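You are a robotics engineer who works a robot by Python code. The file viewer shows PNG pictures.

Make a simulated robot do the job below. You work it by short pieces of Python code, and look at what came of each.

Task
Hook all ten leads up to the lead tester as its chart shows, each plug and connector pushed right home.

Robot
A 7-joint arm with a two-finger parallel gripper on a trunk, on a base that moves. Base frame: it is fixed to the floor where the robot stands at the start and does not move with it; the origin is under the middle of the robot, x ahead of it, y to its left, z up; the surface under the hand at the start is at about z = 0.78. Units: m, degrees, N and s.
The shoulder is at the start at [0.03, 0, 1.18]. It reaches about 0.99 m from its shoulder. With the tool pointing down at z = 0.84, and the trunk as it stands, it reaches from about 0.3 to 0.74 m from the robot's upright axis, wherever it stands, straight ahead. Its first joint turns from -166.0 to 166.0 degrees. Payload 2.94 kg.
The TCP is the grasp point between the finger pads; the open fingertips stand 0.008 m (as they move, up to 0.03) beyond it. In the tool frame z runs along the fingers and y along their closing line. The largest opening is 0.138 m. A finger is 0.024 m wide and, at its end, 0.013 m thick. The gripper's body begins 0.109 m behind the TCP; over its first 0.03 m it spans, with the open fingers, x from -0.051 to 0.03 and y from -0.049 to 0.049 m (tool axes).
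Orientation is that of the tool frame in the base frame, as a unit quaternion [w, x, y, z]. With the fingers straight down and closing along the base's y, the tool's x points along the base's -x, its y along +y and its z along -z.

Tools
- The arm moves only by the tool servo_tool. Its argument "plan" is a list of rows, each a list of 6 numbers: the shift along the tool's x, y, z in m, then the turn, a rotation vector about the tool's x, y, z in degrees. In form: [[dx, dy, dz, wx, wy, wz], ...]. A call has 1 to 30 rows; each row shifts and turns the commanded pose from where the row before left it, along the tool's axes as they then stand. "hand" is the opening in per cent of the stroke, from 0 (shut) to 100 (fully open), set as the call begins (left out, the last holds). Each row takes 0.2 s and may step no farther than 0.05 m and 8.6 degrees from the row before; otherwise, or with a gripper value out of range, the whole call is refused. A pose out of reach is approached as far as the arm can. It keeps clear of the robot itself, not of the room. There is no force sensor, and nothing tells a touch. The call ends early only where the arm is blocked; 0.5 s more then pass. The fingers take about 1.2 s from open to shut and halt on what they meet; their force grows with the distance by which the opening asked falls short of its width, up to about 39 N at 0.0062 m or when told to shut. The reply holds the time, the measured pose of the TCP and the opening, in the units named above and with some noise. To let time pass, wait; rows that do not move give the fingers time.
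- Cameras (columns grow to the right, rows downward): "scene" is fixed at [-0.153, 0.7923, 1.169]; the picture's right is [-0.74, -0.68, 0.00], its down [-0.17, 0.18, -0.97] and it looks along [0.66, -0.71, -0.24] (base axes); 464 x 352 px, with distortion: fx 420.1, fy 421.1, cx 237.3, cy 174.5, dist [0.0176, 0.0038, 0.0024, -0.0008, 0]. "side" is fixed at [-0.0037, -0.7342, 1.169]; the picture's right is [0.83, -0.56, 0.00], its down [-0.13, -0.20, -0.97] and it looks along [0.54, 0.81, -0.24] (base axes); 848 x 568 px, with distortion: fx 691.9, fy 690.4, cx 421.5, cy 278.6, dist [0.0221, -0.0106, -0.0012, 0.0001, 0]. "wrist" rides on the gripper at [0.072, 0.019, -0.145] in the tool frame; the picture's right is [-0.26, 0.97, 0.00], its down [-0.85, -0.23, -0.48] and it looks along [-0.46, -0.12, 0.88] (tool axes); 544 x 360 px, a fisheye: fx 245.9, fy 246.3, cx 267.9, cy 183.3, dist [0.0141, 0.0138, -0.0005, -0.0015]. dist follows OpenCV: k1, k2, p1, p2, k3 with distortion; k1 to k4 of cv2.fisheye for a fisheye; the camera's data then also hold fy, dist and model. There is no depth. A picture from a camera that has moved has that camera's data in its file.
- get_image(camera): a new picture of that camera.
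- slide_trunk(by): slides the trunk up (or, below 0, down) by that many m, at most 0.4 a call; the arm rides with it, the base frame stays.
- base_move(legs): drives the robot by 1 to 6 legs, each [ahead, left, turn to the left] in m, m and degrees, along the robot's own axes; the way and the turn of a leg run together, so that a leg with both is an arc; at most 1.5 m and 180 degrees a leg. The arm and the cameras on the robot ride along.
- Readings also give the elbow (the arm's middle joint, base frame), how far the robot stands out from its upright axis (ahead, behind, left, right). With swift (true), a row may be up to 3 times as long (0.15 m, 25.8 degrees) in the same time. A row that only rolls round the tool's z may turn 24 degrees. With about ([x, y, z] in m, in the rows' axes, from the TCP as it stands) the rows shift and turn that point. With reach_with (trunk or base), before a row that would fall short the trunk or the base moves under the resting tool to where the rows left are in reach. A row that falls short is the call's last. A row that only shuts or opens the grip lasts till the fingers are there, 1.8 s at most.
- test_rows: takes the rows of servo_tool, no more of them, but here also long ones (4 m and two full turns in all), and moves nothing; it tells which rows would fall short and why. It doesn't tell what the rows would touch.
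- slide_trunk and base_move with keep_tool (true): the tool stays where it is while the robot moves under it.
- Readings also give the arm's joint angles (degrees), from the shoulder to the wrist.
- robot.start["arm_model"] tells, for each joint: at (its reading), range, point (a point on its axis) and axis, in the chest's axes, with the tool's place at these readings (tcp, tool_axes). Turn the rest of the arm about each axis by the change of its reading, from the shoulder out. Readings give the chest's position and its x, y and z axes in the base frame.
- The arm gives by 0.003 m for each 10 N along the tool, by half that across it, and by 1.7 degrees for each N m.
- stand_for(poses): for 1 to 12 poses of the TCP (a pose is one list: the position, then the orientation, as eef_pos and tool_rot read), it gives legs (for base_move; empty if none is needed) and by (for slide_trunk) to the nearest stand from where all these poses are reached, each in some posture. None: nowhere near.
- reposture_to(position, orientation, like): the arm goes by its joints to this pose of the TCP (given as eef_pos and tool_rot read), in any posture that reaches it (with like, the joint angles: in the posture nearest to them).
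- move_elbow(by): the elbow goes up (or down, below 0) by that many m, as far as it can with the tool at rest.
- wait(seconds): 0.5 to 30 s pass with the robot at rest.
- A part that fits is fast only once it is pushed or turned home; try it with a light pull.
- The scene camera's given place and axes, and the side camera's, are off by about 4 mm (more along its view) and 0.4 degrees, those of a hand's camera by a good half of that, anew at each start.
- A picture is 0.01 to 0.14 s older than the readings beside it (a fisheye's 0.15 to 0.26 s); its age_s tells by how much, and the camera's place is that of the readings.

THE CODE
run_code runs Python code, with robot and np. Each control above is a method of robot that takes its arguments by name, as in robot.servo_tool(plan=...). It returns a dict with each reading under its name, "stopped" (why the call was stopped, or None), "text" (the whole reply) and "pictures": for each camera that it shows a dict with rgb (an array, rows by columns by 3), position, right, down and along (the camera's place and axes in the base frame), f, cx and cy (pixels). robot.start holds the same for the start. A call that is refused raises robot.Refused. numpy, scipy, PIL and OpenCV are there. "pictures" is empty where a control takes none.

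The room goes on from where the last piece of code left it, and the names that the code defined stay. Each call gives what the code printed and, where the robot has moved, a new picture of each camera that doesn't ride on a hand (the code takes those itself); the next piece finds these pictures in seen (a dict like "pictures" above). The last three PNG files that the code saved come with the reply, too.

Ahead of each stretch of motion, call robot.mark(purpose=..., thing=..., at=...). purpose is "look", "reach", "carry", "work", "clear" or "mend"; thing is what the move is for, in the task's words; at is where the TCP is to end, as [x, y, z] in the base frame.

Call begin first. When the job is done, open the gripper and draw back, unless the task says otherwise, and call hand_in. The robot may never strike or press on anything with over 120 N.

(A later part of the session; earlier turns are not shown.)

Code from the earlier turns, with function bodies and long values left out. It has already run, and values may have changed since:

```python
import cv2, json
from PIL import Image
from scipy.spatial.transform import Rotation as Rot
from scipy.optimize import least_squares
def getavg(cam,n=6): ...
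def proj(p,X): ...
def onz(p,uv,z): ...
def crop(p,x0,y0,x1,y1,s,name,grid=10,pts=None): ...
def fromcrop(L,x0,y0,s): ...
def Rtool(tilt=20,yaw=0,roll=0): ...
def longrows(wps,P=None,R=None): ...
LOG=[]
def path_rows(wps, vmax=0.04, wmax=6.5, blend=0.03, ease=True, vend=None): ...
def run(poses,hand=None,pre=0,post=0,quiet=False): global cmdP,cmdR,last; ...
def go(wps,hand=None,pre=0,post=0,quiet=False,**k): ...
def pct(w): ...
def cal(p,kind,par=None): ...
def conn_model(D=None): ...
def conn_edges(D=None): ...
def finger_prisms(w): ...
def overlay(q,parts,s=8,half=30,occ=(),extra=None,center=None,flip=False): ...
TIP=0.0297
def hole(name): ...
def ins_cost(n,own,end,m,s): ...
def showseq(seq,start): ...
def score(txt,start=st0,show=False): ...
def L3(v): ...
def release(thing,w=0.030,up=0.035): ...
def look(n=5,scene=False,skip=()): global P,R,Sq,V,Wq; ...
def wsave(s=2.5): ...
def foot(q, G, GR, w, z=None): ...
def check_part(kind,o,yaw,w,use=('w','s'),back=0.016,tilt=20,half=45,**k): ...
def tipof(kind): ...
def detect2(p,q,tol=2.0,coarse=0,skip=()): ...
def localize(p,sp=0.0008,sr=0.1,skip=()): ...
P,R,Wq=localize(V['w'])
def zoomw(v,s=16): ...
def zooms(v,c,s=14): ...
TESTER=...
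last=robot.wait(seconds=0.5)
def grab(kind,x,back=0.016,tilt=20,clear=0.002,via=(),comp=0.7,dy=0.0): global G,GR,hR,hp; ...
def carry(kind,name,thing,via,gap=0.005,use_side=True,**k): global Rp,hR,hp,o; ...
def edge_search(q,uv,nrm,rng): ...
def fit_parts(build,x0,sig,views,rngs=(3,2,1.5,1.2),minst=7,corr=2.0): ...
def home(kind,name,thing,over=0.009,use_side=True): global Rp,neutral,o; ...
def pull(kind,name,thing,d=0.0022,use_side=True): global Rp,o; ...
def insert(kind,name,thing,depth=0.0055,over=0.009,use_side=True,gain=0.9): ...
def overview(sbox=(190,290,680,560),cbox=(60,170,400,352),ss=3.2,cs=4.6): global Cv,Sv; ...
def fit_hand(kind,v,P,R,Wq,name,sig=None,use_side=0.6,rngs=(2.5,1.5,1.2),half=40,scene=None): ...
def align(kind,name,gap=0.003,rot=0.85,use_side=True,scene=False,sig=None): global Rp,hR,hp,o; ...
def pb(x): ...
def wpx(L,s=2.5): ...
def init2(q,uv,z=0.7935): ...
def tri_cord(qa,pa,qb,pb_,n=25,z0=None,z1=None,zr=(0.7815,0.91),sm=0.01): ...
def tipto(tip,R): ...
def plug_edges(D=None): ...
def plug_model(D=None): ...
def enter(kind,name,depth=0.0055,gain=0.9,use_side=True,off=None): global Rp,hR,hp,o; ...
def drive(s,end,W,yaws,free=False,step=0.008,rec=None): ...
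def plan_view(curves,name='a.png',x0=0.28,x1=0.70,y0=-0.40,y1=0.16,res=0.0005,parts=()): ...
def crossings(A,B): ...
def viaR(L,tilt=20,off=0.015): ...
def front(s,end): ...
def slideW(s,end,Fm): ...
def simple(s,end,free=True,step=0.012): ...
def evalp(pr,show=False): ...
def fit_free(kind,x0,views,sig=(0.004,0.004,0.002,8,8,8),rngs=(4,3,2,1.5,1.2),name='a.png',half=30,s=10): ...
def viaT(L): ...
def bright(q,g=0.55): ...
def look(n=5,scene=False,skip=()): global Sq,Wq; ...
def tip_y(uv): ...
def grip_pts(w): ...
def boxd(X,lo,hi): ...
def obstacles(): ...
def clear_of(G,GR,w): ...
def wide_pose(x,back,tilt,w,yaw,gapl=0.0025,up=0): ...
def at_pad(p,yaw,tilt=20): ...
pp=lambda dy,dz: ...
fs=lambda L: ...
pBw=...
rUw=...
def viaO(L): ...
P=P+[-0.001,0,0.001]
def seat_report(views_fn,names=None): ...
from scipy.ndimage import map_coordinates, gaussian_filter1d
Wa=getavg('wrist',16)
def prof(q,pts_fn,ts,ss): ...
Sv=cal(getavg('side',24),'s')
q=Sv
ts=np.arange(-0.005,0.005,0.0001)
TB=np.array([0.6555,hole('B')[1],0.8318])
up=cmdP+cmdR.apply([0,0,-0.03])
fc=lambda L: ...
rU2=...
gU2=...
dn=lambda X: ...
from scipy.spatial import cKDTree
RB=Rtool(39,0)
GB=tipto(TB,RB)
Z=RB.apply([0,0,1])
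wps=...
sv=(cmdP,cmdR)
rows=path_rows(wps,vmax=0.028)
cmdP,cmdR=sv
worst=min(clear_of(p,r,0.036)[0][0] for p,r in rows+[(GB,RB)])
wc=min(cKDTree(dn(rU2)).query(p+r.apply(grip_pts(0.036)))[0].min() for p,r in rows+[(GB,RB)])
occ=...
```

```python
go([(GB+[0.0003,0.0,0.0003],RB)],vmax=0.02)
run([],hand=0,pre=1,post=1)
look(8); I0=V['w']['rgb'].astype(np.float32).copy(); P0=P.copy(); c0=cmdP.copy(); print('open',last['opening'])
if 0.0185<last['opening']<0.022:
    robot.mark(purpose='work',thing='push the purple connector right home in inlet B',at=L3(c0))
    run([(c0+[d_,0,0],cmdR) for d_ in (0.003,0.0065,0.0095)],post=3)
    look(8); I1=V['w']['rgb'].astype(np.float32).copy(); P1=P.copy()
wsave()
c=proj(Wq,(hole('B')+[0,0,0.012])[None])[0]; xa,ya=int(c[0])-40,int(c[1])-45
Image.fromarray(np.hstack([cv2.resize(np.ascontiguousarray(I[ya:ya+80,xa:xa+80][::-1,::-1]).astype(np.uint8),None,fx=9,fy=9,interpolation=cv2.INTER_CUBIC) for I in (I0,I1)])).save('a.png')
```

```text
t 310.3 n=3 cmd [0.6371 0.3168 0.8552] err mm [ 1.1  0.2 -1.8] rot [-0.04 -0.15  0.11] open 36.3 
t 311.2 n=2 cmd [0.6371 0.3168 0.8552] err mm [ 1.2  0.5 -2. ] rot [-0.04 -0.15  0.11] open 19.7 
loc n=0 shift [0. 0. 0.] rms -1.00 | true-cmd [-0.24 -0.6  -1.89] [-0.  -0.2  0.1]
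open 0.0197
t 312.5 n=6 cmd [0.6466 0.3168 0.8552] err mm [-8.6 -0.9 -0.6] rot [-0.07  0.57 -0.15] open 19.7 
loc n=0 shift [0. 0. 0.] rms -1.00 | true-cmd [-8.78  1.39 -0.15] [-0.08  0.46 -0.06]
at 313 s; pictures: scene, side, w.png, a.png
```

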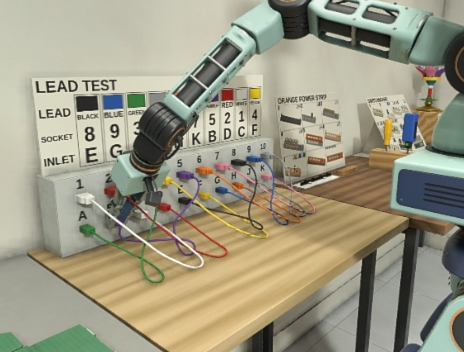

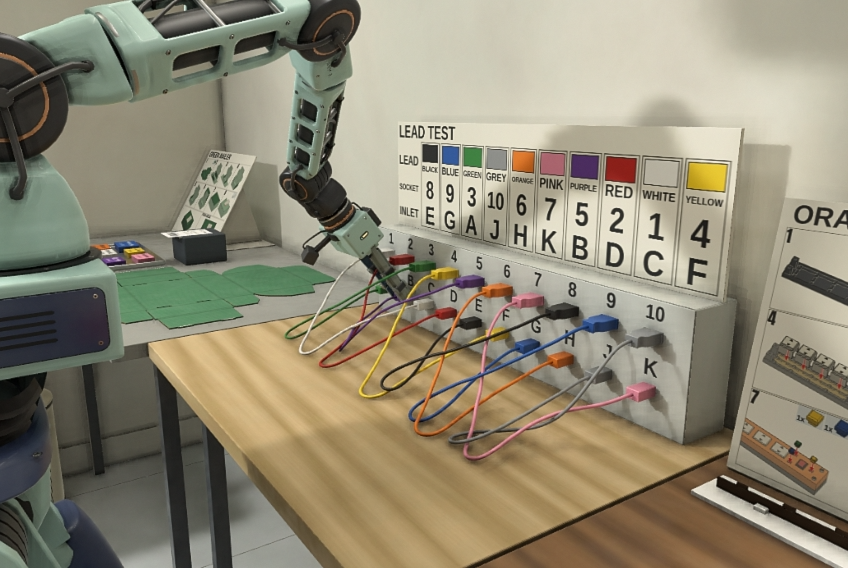

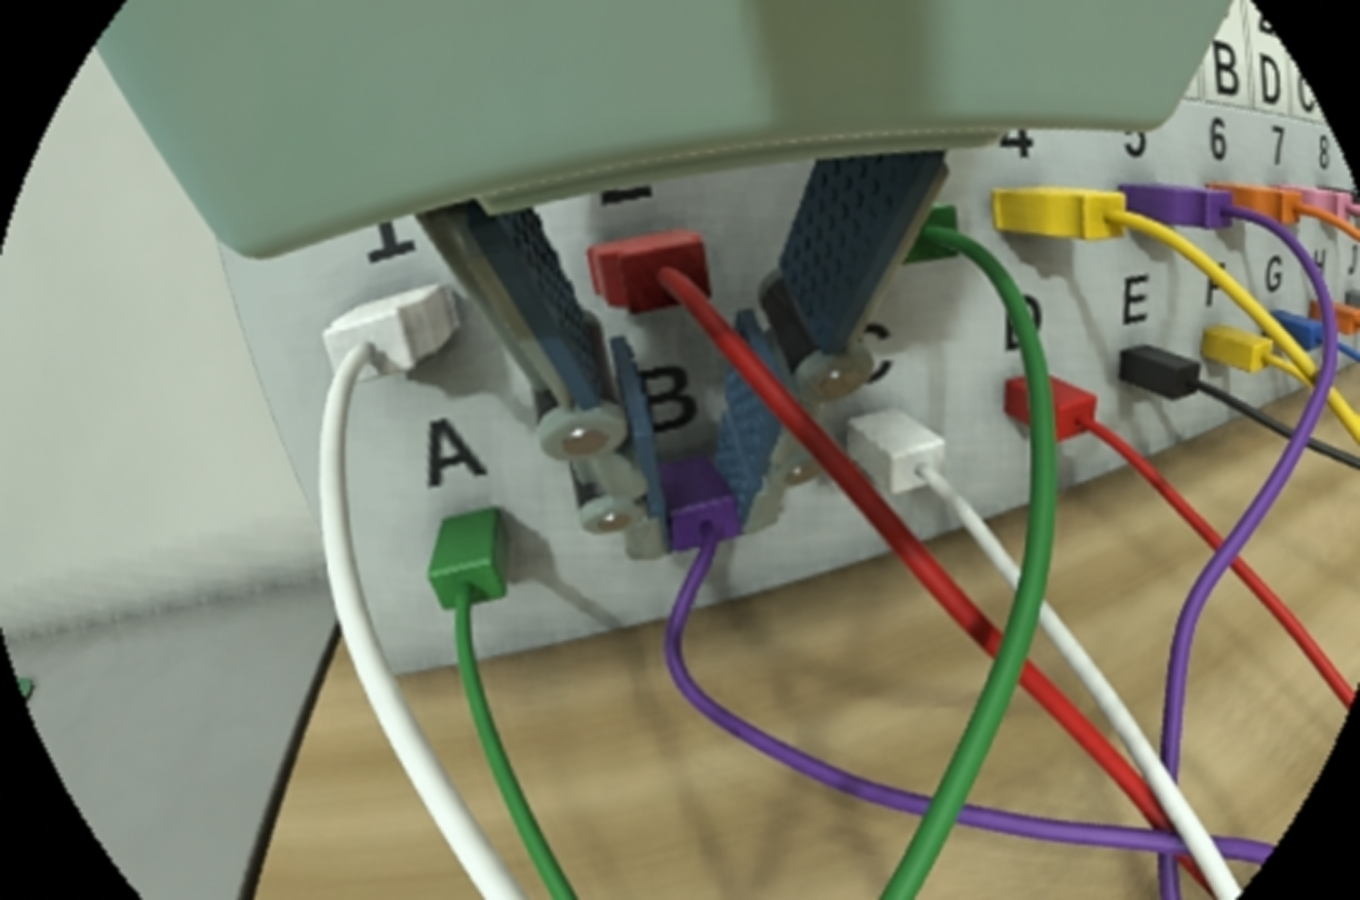

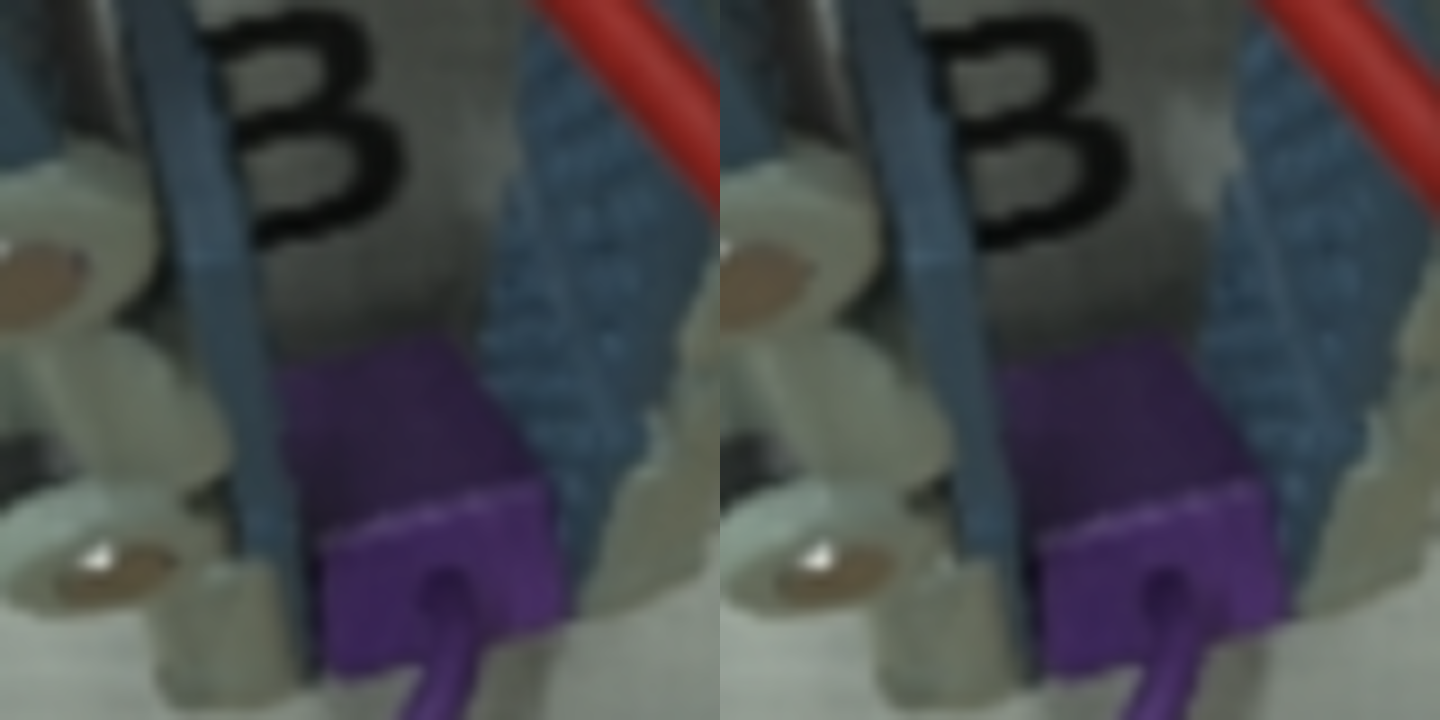

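```python
q0=dict(Wq)
def face_motion(Ia,Ib):
    ga,gb=[cv2.cvtColor(np.clip(I,0,255).astype(np.uint8),cv2.COLOR_RGB2GRAY) for I in (Ia,Ib)]
    U=wpx([(390,245),(455,440),(440,475),(475,470),(682,390),(675,420),(625,193),(878,335),(1135,285),(1135,315),(1020,148),(1218,140),(1277,150),(1323,150),(1273,272),(1215,282)]).astype(np.float32)
    V2,st,er=cv2.calcOpticalFlowPyrLK(ga,gb,U.reshape(-1,1,2),None,winSize=(9,9),maxLevel=1,criteria=(3,50,0.001)); V2=V2.reshape(-1,2)
    X=[]
    for u in U:
        a=q0['position']; d=onz(q0,u,a[2]-0.01)[0]-a; d=d if d[0]>0 else -d
        X.append(a+d*(0.6704-a[0])/d[0])
    X=np.array(X); o0=hole('B')
    f=lambda x:(proj(q0,Rot.from_rotvec(x[3:]).inv().apply(X-o0-x[:3]*1e-3)+o0)-proj(q0,X)-(V2-U)).ravel()
    s=least_squares(f,np.zeros(6),loss='soft_l1',f_scale=0.07,x_scale=[1,1,1,.01,.01,.01])
    return np.round(s.x[:3],2),np.round(np.degrees(s.x[3:]),2),round(float(np.median(np.abs(s.fun))),3)
print('press',face_motion(I0,I1))
robot.mark(purpose='work',thing='light pull on the purple connector',at=L3(c0-[0.002,0,0]))
run([(c0+[d_,0,0],cmdR) for d_ in (0.005,0.0005,-0.002)],post=3)
look(8); I2=V['w']['rgb'].astype(np.float32).copy()
print('pull',face_motion(I0,I2))
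```

```text
press (array([0.81, 0.19, 0.04]), array([-0.03,  0.64, -0.15]), 0.054)
t 313.8 n=6 cmd [0.6351 0.3168 0.8552] err mm [ 2.4  0.7 -1.6] rot [ 0.07 -0.41  0.15] open 19.7 
loc n=0 shift [0. 0. 0.] rms -1.00 | true-cmd [ 3.55  0.67 -1.86] [ 0.05 -0.38  0.07]
pull (array([ 0.74,  0.18, -0.01]), array([ 0.1 , -0.12,  0.09]), 0.033)
at 314 s; pictures: scene, side
```

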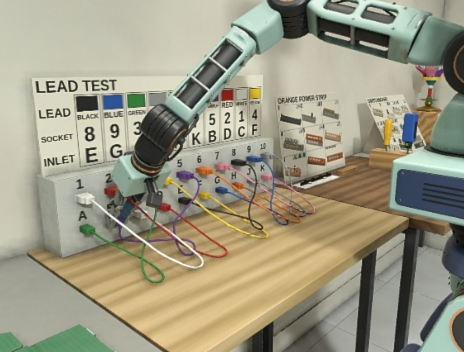

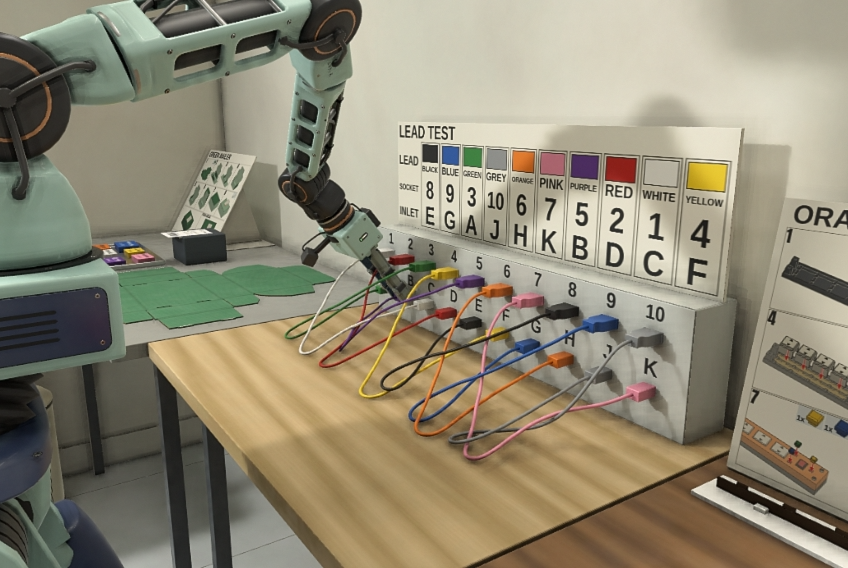

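```python
Rf=Rtool(30,0); Pf=tipto(np.array([0.50,0.30,1.02]),Rf)
robot.mark(purpose='clear',thing='purple connector',at=L3(Pf))
go([(GB-Z*0.022,RB,0.01),(GB-Z*0.06+[0,-0.005,0],RB,0.02),(GB-Z*0.13+[0,-0.007,0],RB,0.02)],hand=pct(0.036),pre=2,vmax=0.03,ease=False)
go([(Pf,Rf)],hand=70,vmax=0.04,post=2)
Sv=cal(getavg('side',20),'s'); Cv=cal(getavg('scene',16),'c')
occ=[TESTER]
seat_report(lambda:[[(Sv,occ,1)],[(Sv,occ,1),(Cv,occ,1)]])
crop(Sv,360,235,690,420,4.6,'b.png',50); crop(Cv,50,140,330,290,5.2,'c.png',50)
look(6); wsave()
```

```text
t 316.0 n=7 cmd [0.555  0.3098 0.9559] err mm [-0.7 -0.9 -2. ] rot [-0.18 -0.01  0.18] open 35.9 
t 317.4 n=7 cmd [0.4852 0.3    1.0457] err mm [-1.6 -0.4 -1.1] rot [0.08 0.09 0.14] open 96.3 
  1 gap -0.45+-0.52 dz -0.09 med 0.16 n 76 | gap -0.53+-0.45 dz -0.18 med 0.16 n152
  2 gap -0.41+-0.50 dz -0.08 med 0.11 n 76 | gap -0.19+-0.49 dz -0.08 med 0.12 n148
  3 gap  0.05+-0.56 dz  0.14 med 0.16 n 74 | gap -0.03+-0.48 dz  0.03 med 0.19 n147
  4 gap -0.29+-0.49 dz -0.09 med 0.17 n 74 | gap -0.32+-0.44 dz -0.17 med 0.21 n151
  5 gap -0.81+-0.61 dz -0.18 med 0.18 n 75 | gap  0.06+-0.75 dz -0.16 med 0.20 n146
  6 gap -0.19+-0.47 dz -0.12 med 0.19 n 76 | gap -0.13+-0.44 dz -0.17 med 0.18 n148
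  7 gap -0.70+-0.44 dz -0.27 med 0.19 n 76 | gap -0.57+-0.40 dz -0.28 med 0.24 n148
  8 gap -0.21+-0.50 dz -0.09 med 0.14 n 71 | gap -0.20+-0.47 dz -0.07 med 0.15 n137
  9 gap  0.30+-0.59 dz -0.01 med 0.12 n 75 | gap -0.05+-0.54 dz -0.01 med 0.15 n150
 10 gap -0.04+-0.46 dz -0.24 med 0.15 n 69 | gap -0.09+-0.42 dz -0.23 med 0.18 n143
  A gap  0.45+-0.51 dz -0.09 med 0.11 n100 | gap  0.28+-0.45 dz -0.20 med 0.19 n197
  B gap  0.36+-0.79 dz  0.13 med 0.20 n 94 | gap  0.60+-0.48 dz  0.18 med 0.22 n226
  C gap  0.94+-0.45 dz  0.05 med 0.21 n117 | gap  0.61+-0.46 dz  0.01 med 0.25 n239
  D gap  0.14+-0.47 dz  0.12 med 0.15 n117 | gap  0.26+-0.69 dz  0.13 med 0.18 n194
  E gap  0.08+-0.54 dz  0.22 med 0.13 n 98 | gap -0.01+-0.50 dz  0.25 med 0.20 n191
  F gap -0.32+-0.48 dz  0.14 med 0.29 n 96 | gap -0.51+-0.48 dz  0.05 med 0.27 n196
  G gap  0.32+-0.44 dz -0.09 med 0.18 n100 | gap  0.21+-0.41 dz -0.14 med 0.17 n197
  H gap  0.99+-0.46 dz -0.08 med 0.17 n 99 | gap  0.72+-0.49 dz -0.11 med 0.23 n199
  J gap  0.52+-0.35 dz -0.10 med 0.17 n118 | gap  0.92+-0.46 dz -0.16 med 0.25 n197
  K gap  0.64+-0.44 dz -0.28 med 0.25 n 95 | gap  0.64+-0.42 dz -0.29 med 0.27 n194
loc n=0 shift [0. 0. 0.] rms -1.00 | true-cmd [-2.48  0.23  0.34] [0.03 0.07 0.2 ]
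at 317 s; pictures: scene, side, b.png, c.png, w.png
```

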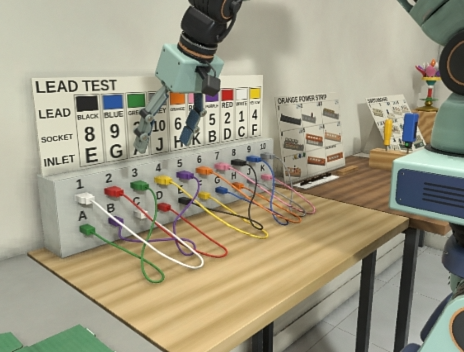

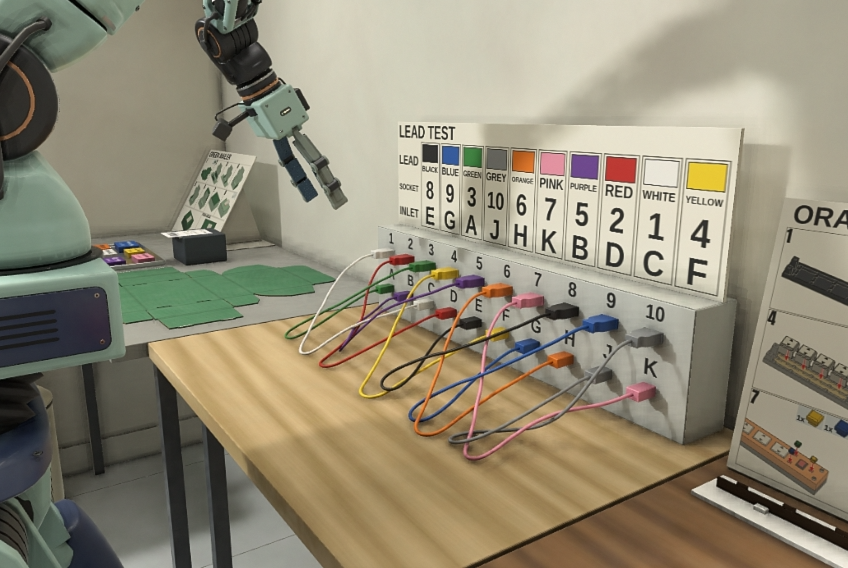

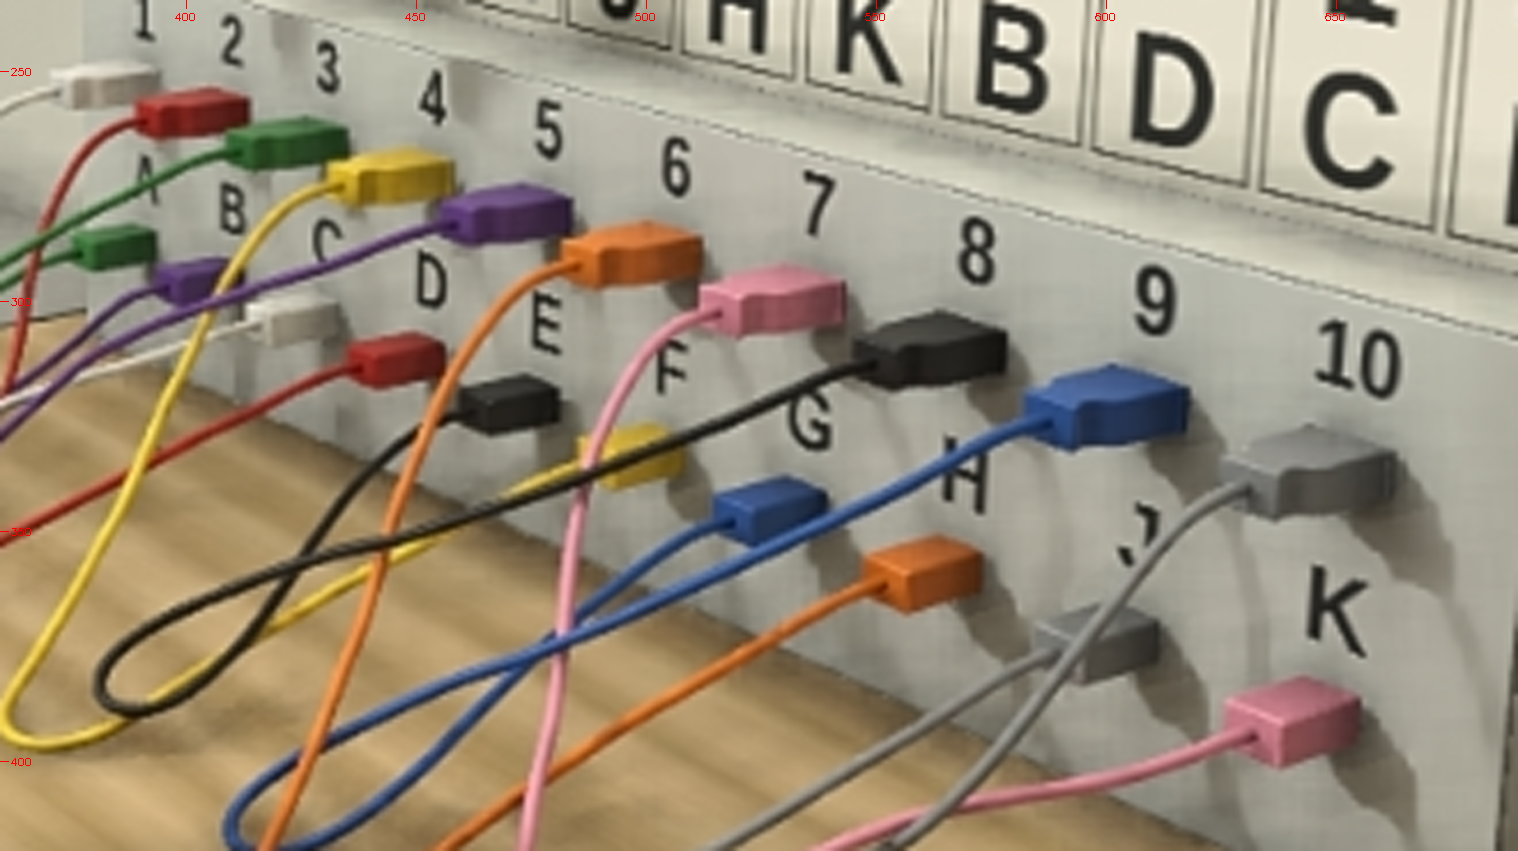

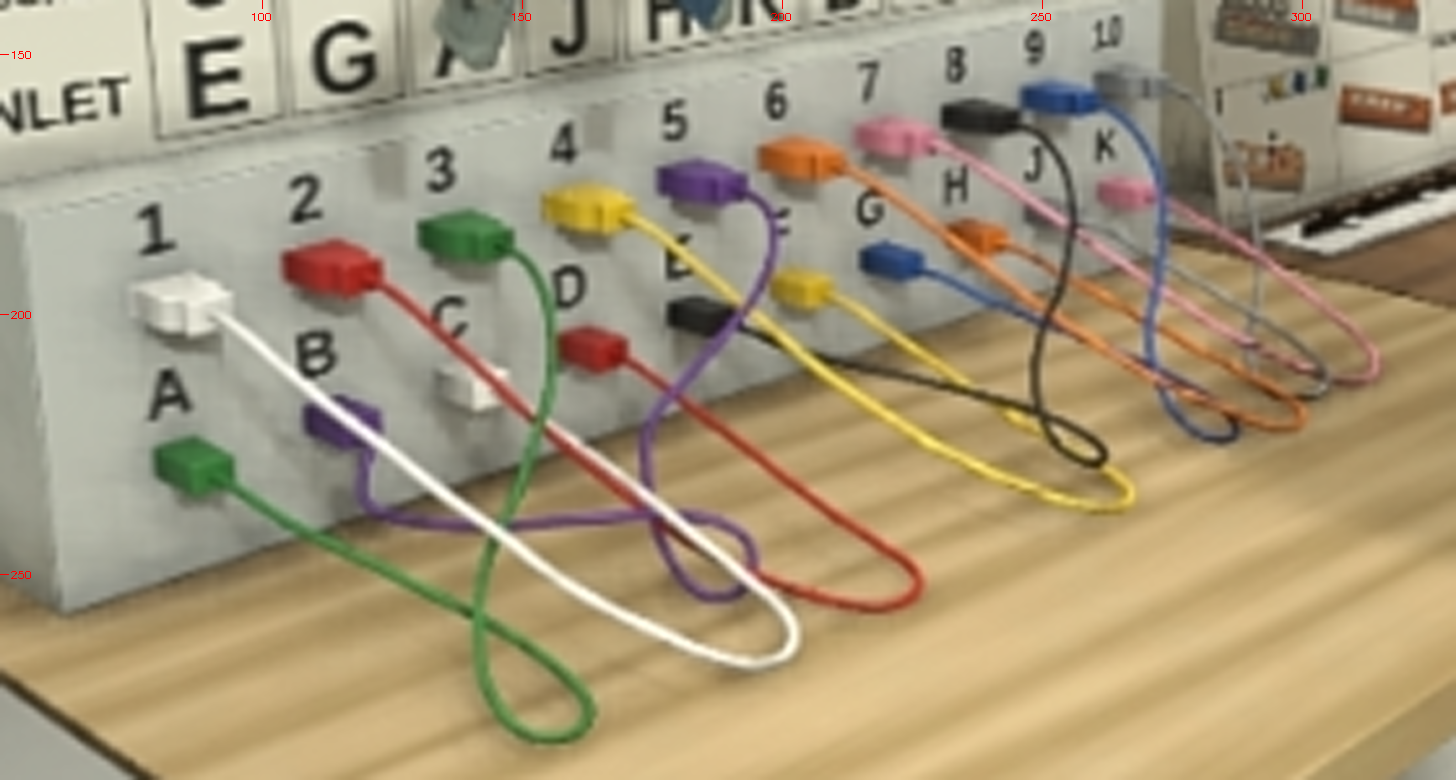

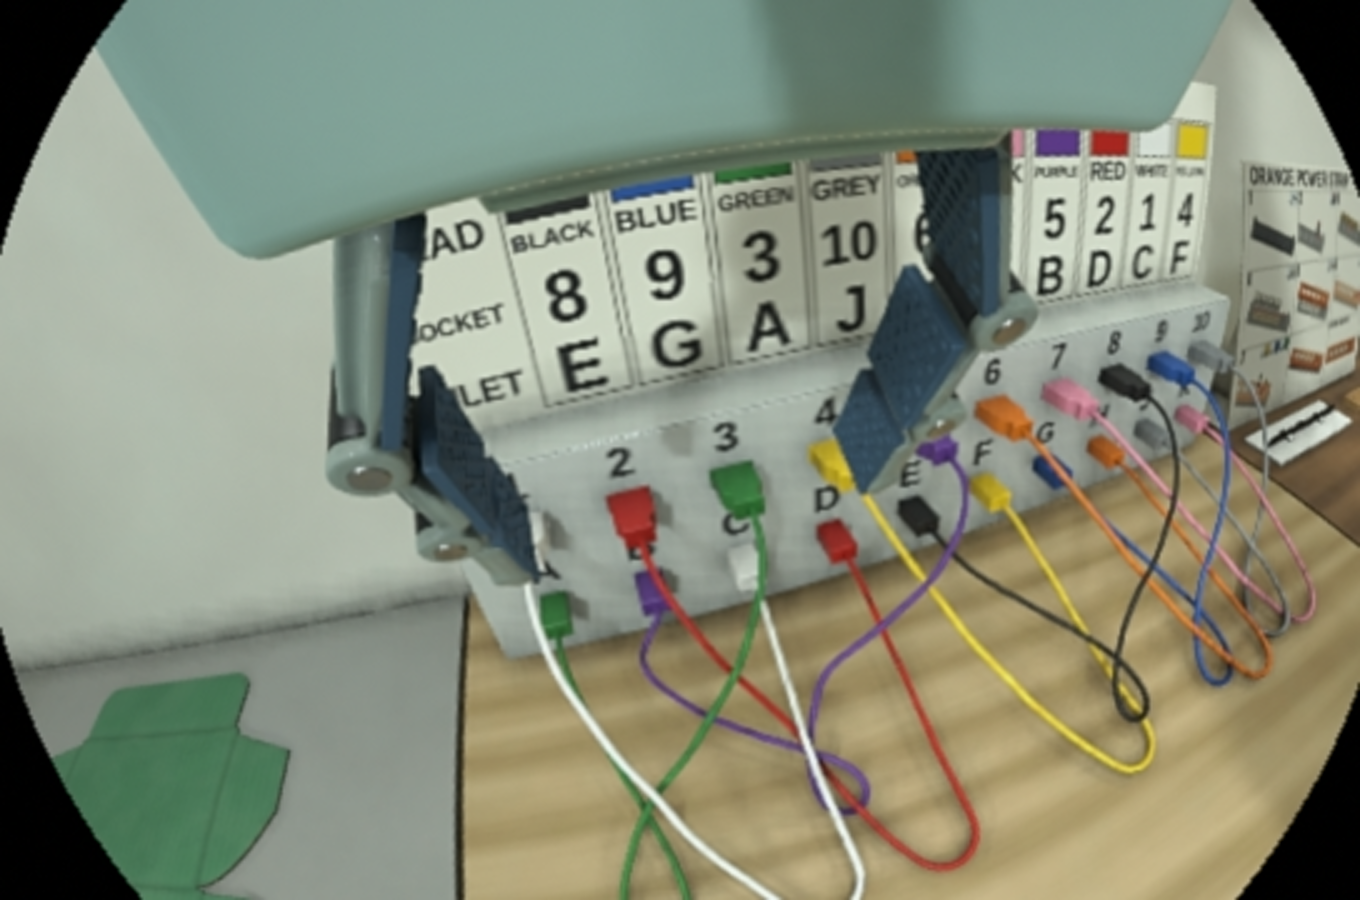

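```python
names=list(range(1,11))+list('ABCDEFGHJK')
for i,l in enumerate(LOG):
    e=(l[3]-l[1])*1000
    if e[0]<-4.5:
        tip=l[3]+l[4].apply([0,0,TIP]); nm=min(names,key=lambda n:np.linalg.norm(hole(n)[1:]-tip[1:]))
        n=LOG[i+1]; e2=(n[3]-n[1])*1000
        print('%3s t %.1f press err'%(nm,l[0]),np.round(e,1),'rot %.2f'%((l[4]*l[2].inv()).as_rotvec(degrees=True)[1]),'| next',np.round(e2,1),'dx %.1f'%((n[3][0]-l[3][0])*1000),'open %.1f'%(l[5]*1000))
ims=[]
for nm in 'ABCH':
    c=proj(Sv,(hole(nm)-[0.015,0,0])[None])[0]; xa,ya=int(c[0])-17,int(c[1])-11
    A_,B_=[I['rgb'][ya:ya+22,xa:xa+34].astype(np.float32) for I in (q,Sv)]
    ims.append(np.vstack([cv2.resize(np.clip(I,0,255).astype(np.uint8),None,fx=12,fy=12,interpolation=cv2.INTER_CUBIC) for I in (A_,B_,128+4*(B_-A_))]))
Image.fromarray(np.hstack(ims)).save('a.png')
```

```text
K t 11.5 press err [-5.  -0.2  1.5] rot 0.77 | next [-7.2  0.4  0.7] dx 2.8 open 19.7
  K t 12.6 press err [-7.2  0.4  0.7] rot 0.89 | next [-9.5  0.3  0.8] dx 0.2 open 19.7
  K t 13.3 press err [-9.5  0.3  0.8] rot 1.24 | next [2.  0.4 0.3] dx -0.5 open 19.7
  H t 26.3 press err [-9.  -1.6  0.7] rot 0.85 | next [ 1.9 -1.6 -1. ] dx 0.4 open 19.6
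  D t 40.5 press err [-6.8 -1.4 -0.3] rot 1.24 | next [ 3.1 -1.4 -0.8] dx -0.5 open 19.7
  B t 54.6 press err [-7.4 -0.8  0.6] rot 1.22 | next [ 2.8 -0.5 -0. ] dx -0.7 open 20.0
  2 t 72.0 press err [-8.9 -0.1  1.1] rot 0.99 | next [-11.2   0.    1.1] dx 0.2 open 28.0
  2 t 72.9 press err [-11.2   0.    1.1] rot 1.10 | next [ 2.7 -0.4 -0.1] dx 0.2 open 27.5
  4 t 86.9 press err [-7.6 -0.9  0.6] rot 1.00 | next [ 2.7 -0.8 -0.2] dx -0.8 open 27.7
  F t 102.2 press err [-7.1  0.7  0.2] rot 0.89 | next [ 3.1 -1.2  0.6] dx -0.4 open 20.3
  6 t 115.6 press err [-6.9 -1.  -0.5] rot 1.11 | next [ 2.1 -0.5 -2.1] dx -1.6 open 27.6
 10 t 129.0 press err [-8.4  0.9 -1.5] rot 0.82 | next [ 1.1 -0.1 -0.2] dx -1.6 open 27.4
  J t 142.7 press err [-8.8  0.6 -0.2] rot 1.24 | next [ 2.6  0.5 -0.5] dx 1.0 open 20.1
  9 t 155.5 press err [-7.9 -0.7 -0.1] rot 0.89 | next [ 2.7 -0.5 -0. ] dx -0.6 open 27.5
  G t 172.6 press err [-8.9  0.6 -0.4] rot 0.56 | next [ 1.7  0.6 -0.8] dx -0.4 open 19.7
  7 t 186.6 press err [-8.9 -1.6  0.3] rot 0.91 | next [ 2.3 -1.  -0.2] dx -0.2 open 27.3
  8 t 201.3 press err [-8.4 -0.3  1.7] rot 0.55 | next [ 2.  -0.4 -1. ] dx -1.4 open 27.7
  E t 216.6 press err [-8.9 -1.   0.5] rot 0.77 | next [ 2.  -0.4 -2.1] dx 0.1 open 19.9
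  5 t 242.3 press err [-8.4 -0.9 -0.3] rot 1.26 | next [ 2.3 -1.2 -0.1] dx -0.8 open 28.4
  A t 257.6 press err [-7.5 -0.1 -0.8] rot 1.06 | next [-9.9  0.  -0.8] dx 0.1 open 20.1
  A t 258.5 press err [-9.9  0.  -0.8] rot 1.28 | next [ 2.1 -0.7 -1.1] dx -2.0 open 20.1
  1 t 272.6 press err [-8.   0.1 -0.9] rot 0.89 | next [-9.9  0.1 -0.7] dx 0.1 open 27.6
  1 t 273.5 press err [-9.9  0.1 -0.7] rot 1.36 | next [ 3.6 -1.1 -1.3] dx -0.9 open 27.6
  C t 287.7 press err [-8.8  0.7  0.4] rot 0.77 | next [1.8 0.1 0.2] dx -0.9 open 19.9
  3 t 304.0 press err [-9.3 -0.5 -1.3] rot 0.77 | next [ 2.4 -1.1 -0.8] dx -1.2 open 27.5
  B t 312.5 press err [-8.6 -0.9 -0.6] rot 0.57 | next [ 2.4  0.7 -1.6] dx -0.5 open 19.7
at 317 s; pictures: a.png
```

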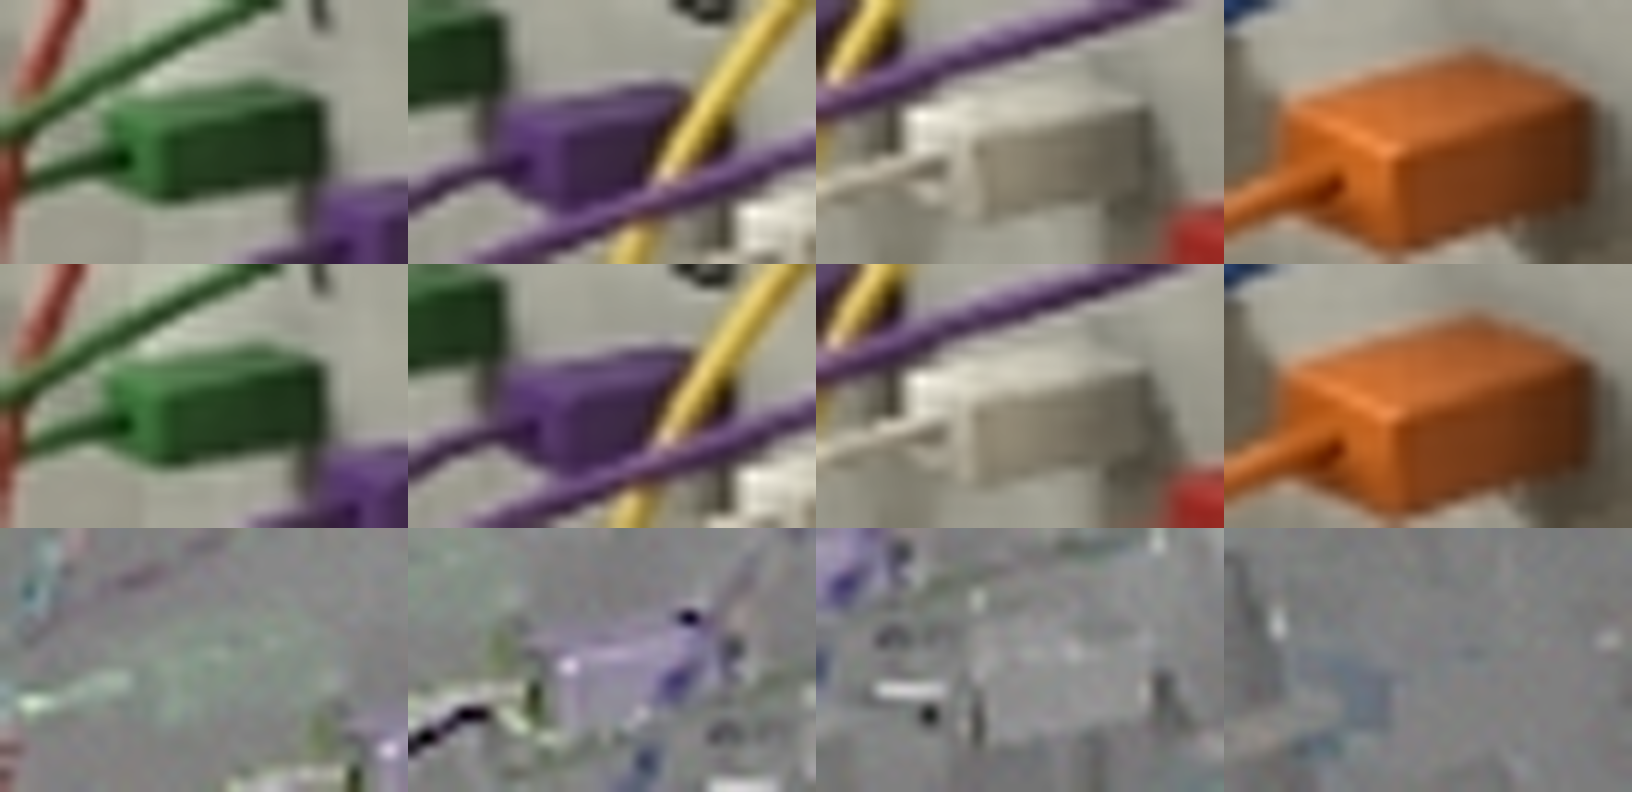

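```python
def joint(qq,names,occ):
    c=np.mean([hole(n) for n in names],0); EM={n:((plug_edges(),plug_model()) if isinstance(n,int) else (conn_edges(),conn_model())) for n in names}
    def build(x):
        r=Rot.from_euler('ZYX',x[3:6],degrees=True)
        return [(c+x[:3]+r.apply(hole(n)-c-[x[6+k],0,0]),r,)+EM[n] for k,n in enumerate(names)]
    x,sd,med,n=fit_parts(build,np.zeros(6+len(names)),[0.003]*3+[0.5]*3+[0.0008]*len(names),[(qq,occ,1)],(2.5,1.5,1.2,1.2),corr=1.0)
    print('cam',np.round(x[:3]*1000,1),np.round(x[3:6],2),'med %.2f'%med,' '.join('%s:%.2f'%(n,x[6+k]*1000) for k,n in enumerate(names)))
    return x
for I in (I0,I1,I2):
    qq=dict(q0); qq['rgb']=I
    joint(qq,['A','C','D','E','F',1,2,4,5,6,7],[TESTER])
qa=dict(Wa)
for k in ('f','fy','cx','cy','dist','model'):
    if k in q0: qa[k]=q0[k]
joint(qa,['A','B','D','E','F','G','H',1,2,4,5,6,7,8],[TESTER])
joint(Wq,['A','B','D','E','F','H','J','K',2,3,6,7,8,9,10],[TESTER])
_=joint(Sv,list('ABCDEFGHJK')+list(range(1,11)),[TESTER])
```

```text
cam [0.7 1.6 1.2] [ 0.2  -0.56  0.08] med 0.32 A:0.18 C:0.33 D:0.27 E:-0.05 F:0.33 1:0.56 2:-0.03 4:-0.24 5:-0.21 6:-0.99 7:-0.20
cam [0.7 1.6 1.2] [ 0.2  -0.56  0.08] med 0.32 A:0.18 C:0.33 D:0.27 E:-0.05 F:0.33 1:0.56 2:-0.03 4:-0.24 5:-0.21 6:-0.99 7:-0.20
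cam [0.7 1.6 1.2] [ 0.2  -0.56  0.08] med 0.32 A:0.18 C:0.33 D:0.27 E:-0.05 F:0.33 1:0.56 2:-0.03 4:-0.24 5:-0.21 6:-0.99 7:-0.20
cam [-1.5 -1.1 -0.3] [-0.52 -0.02  0.12] med 0.28 A:-0.47 B:-0.97 D:-3.16 E:1.98 F:1.66 G:0.64 H:-0.10 1:0.08 2:3.38 4:-1.70 5:-1.93 6:0.76 7:0.40 8:-0.47
cam [-0.8  0.  -1.1] [ 0.05 -0.16  0.03] med 0.24 A:0.46 B:0.65 D:-0.38 E:0.43 F:0.44 H:0.81 J:0.63 K:0.76 2:0.09 3:-1.16 6:-0.60 7:0.18 8:-0.78 9:-0.70 10:-0.77
cam [ 0.4  0.5 -0. ] [ 0.03 -0.88  0.05] med 0.18 A:0.85 B:0.52 C:1.35 D:0.50 E:0.37 F:0.18 G:0.69 H:1.33 J:1.15 K:1.02 1:-0.95 2:-0.91 3:-0.47 4:-0.66 5:-1.07 6:-0.67 7:-1.06 8:-0.86 9:-0.75 10:-0.60
at 317 s; pictures: none, as the robot has not moved
```

```python
import io,contextlib
def joint2(qq,names,occ):
    c=np.mean([hole(n) for n in names],0); EM={n:((plug_edges(),plug_model()) if isinstance(n,int) else (conn_edges(),conn_model())) for n in names}
    def b0(x):
        r=Rot.from_euler('ZYX',x[3:6],degrees=True)
        return [(c+x[:3]+r.apply(hole(n)-c),r,)+EM[n] for n in names]
    x,sd,med,n=fit_parts(b0,np.zeros(6),[0.004]*3+[0.8]*3,[(qq,occ,1)],(4,3,2,1.5,1.2),corr=1.0)
    B=b0(x); out=[]
    for nm,(p,r,E,M) in zip(names,B):
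        y,s,m,k=fit_parts(lambda y:[(p+r.apply([-y[0],y[1],y[2]]),r*Rot.from_euler('z',y[3],degrees=True),E,M)],np.zeros(4),[0.002,0.0002,0.00015,0.4],[(qq,occ,1)],(2,1.5,1.2),corr=1.0)
        out.append('%s:%.2f'%(nm,y[0]*1000))
    print('cam',np.round(x[:3]*1000,1),np.round(x[3:6],2),'med %.2f |'%med,' '.join(out))
for I in (I0,I1,I2):
    qq=dict(q0); qq['rgb']=I; qq['f32']=I
    joint2(qq,['A','C','D','E','F',1,2,4,5,6,7],[TESTER])
qa=cal(Wa,'w') if False else None
Pq,Rq_,qa=localize(Wa,sp=0.0008,sr=0.1)
joint2(qa,['A','B','D','E','F','G','H',1,2,4,5,6,7,8],[TESTER])
joint2(Wq,['A','B','D','E','F','H','J','K',2,3,6,7,8,9,10],[TESTER])
```

```text
cam [1.6 2.  1.1] [ 0.08  0.4  -0.01] med 0.35 | A:-0.56 C:0.01 D:-0.04 E:0.29 F:0.26 1:0.72 2:-0.17 4:-1.04 5:0.15 6:-0.85 7:0.27
cam [0.5 1.7 1.2] [ 0.28 -0.45  0.06] med 0.33 | A:-0.21 C:0.18 D:0.13 E:0.32 F:0.39 1:0.76 2:-0.13 4:-1.40 5:0.17 6:-0.86 7:0.03
cam [0.6 1.9 1.4] [ 0.04  0.48 -0.12] med 0.33 | A:-0.69 C:-0.03 D:0.09 E:0.39 F:0.47 1:0.39 2:-0.54 4:-0.84 5:0.14 6:-0.62 7:-0.07
loc n=0 shift [0. 0. 0.] rms -1.00 | true-cmd [ 158.5   -51.6  -115.26] [-0.12  9.81  0.  ]
cam [ 1.2 -0.8 -0.4] [ 0.04 -0.23  0.03] med 0.34 | A:0.18 B:-0.49 D:0.15 E:-0.03 F:0.56 G:0.37 H:1.00 1:-0.01 2:0.11 4:0.12 5:-0.07 6:-0.46 7:0.15 8:-0.23
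cam [-1.   0.1 -1.3] [ 0.01  0.39 -0.01] med 0.27 | A:-0.06 B:0.14 D:-0.21 E:-0.04 F:0.11 H:0.36 J:0.37 K:0.30 2:0.34 3:-0.99 6:-0.33 7:0.11 8:-0.71 9:-0.58 10:-0.71
at 317 s; pictures: none, as the robot has not moved
```

```python
for cam,nm in (('side','a.png'),('scene','b.png')):
    a=robot.start['pictures'][cam]['rgb'].astype(np.float32); b=getavg(cam,4)['rgb'].astype(np.float32)
    Image.fromarray(np.hstack([a,b]).astype(np.uint8)).resize((1696,int(1696*a.shape[0]/a.shape[1]/2))).save(nm)
print(last['opening'],last['eef_pos'])
```

```text
0.0963 [0.4836, 0.2996, 1.0446]
at 317 s; pictures: a.png, b.png
```

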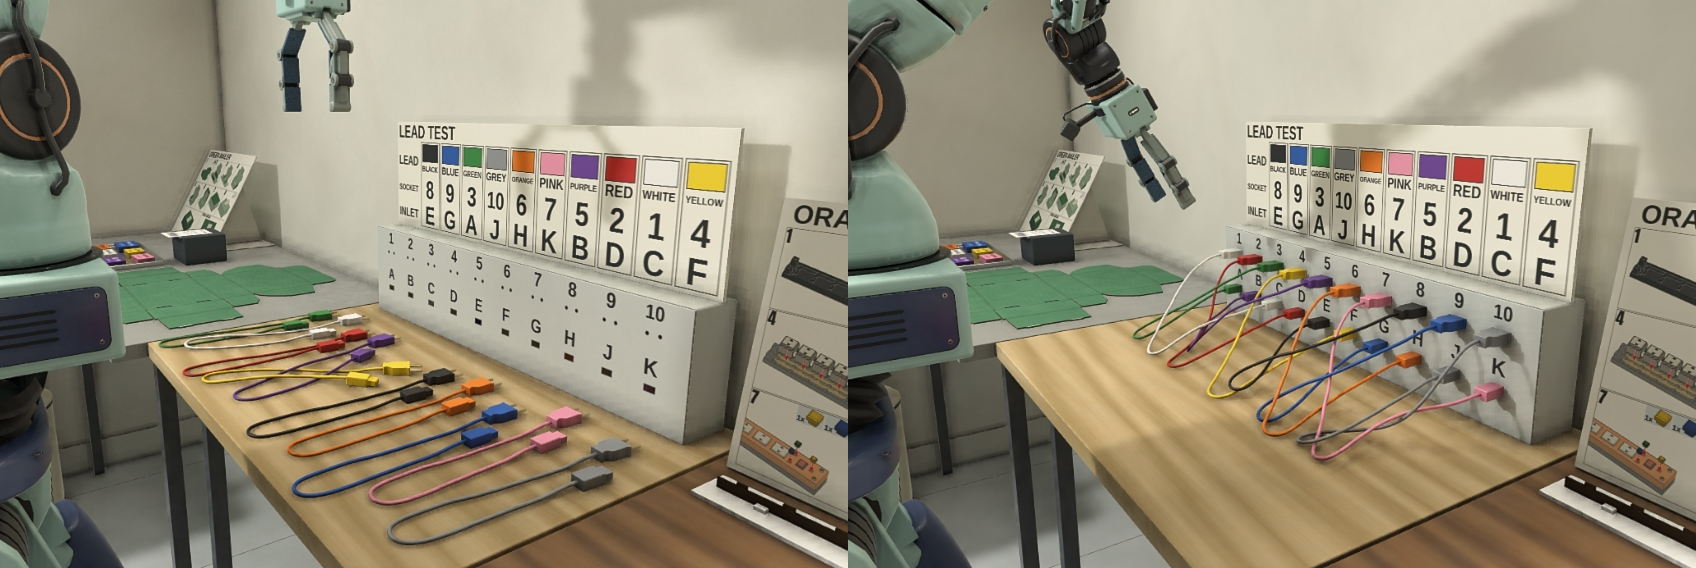

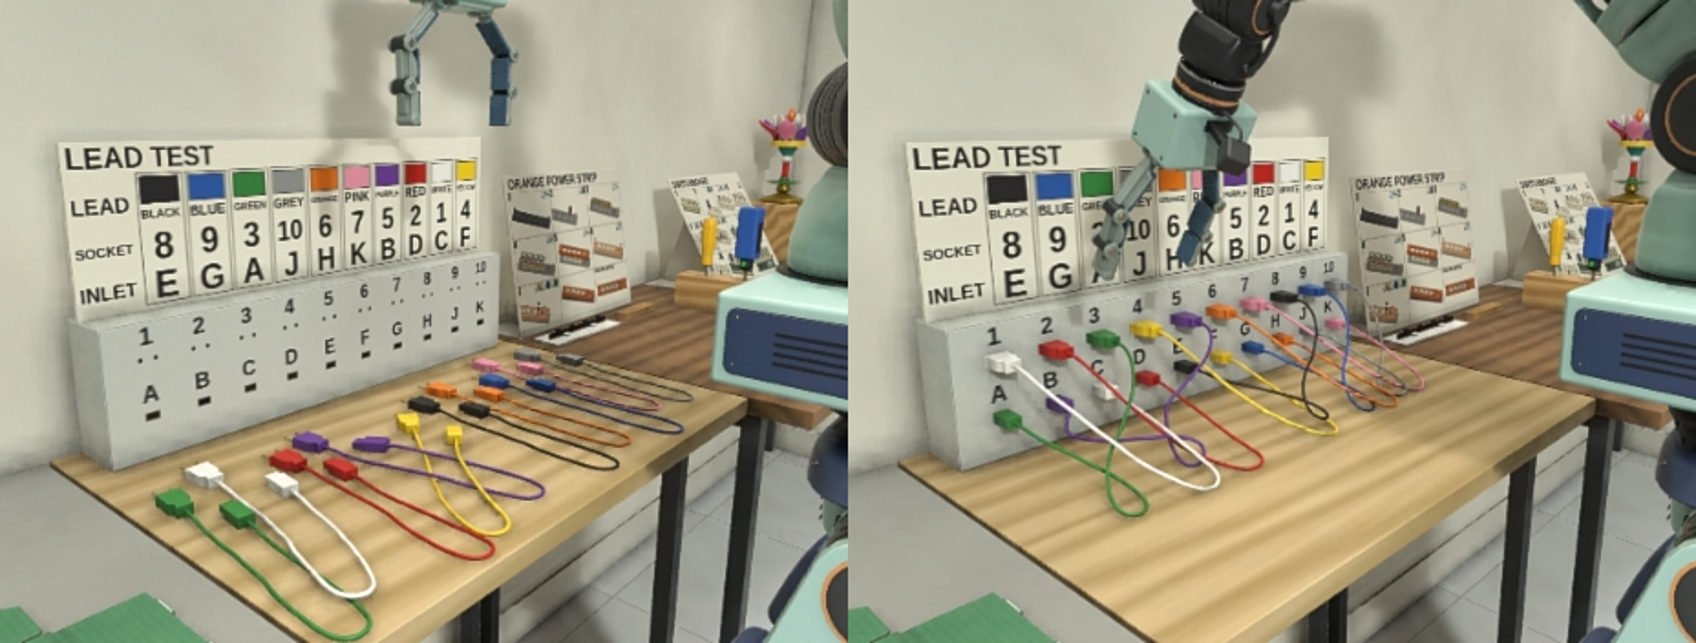

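Request:
hand_in()

```text
Handed in.
```

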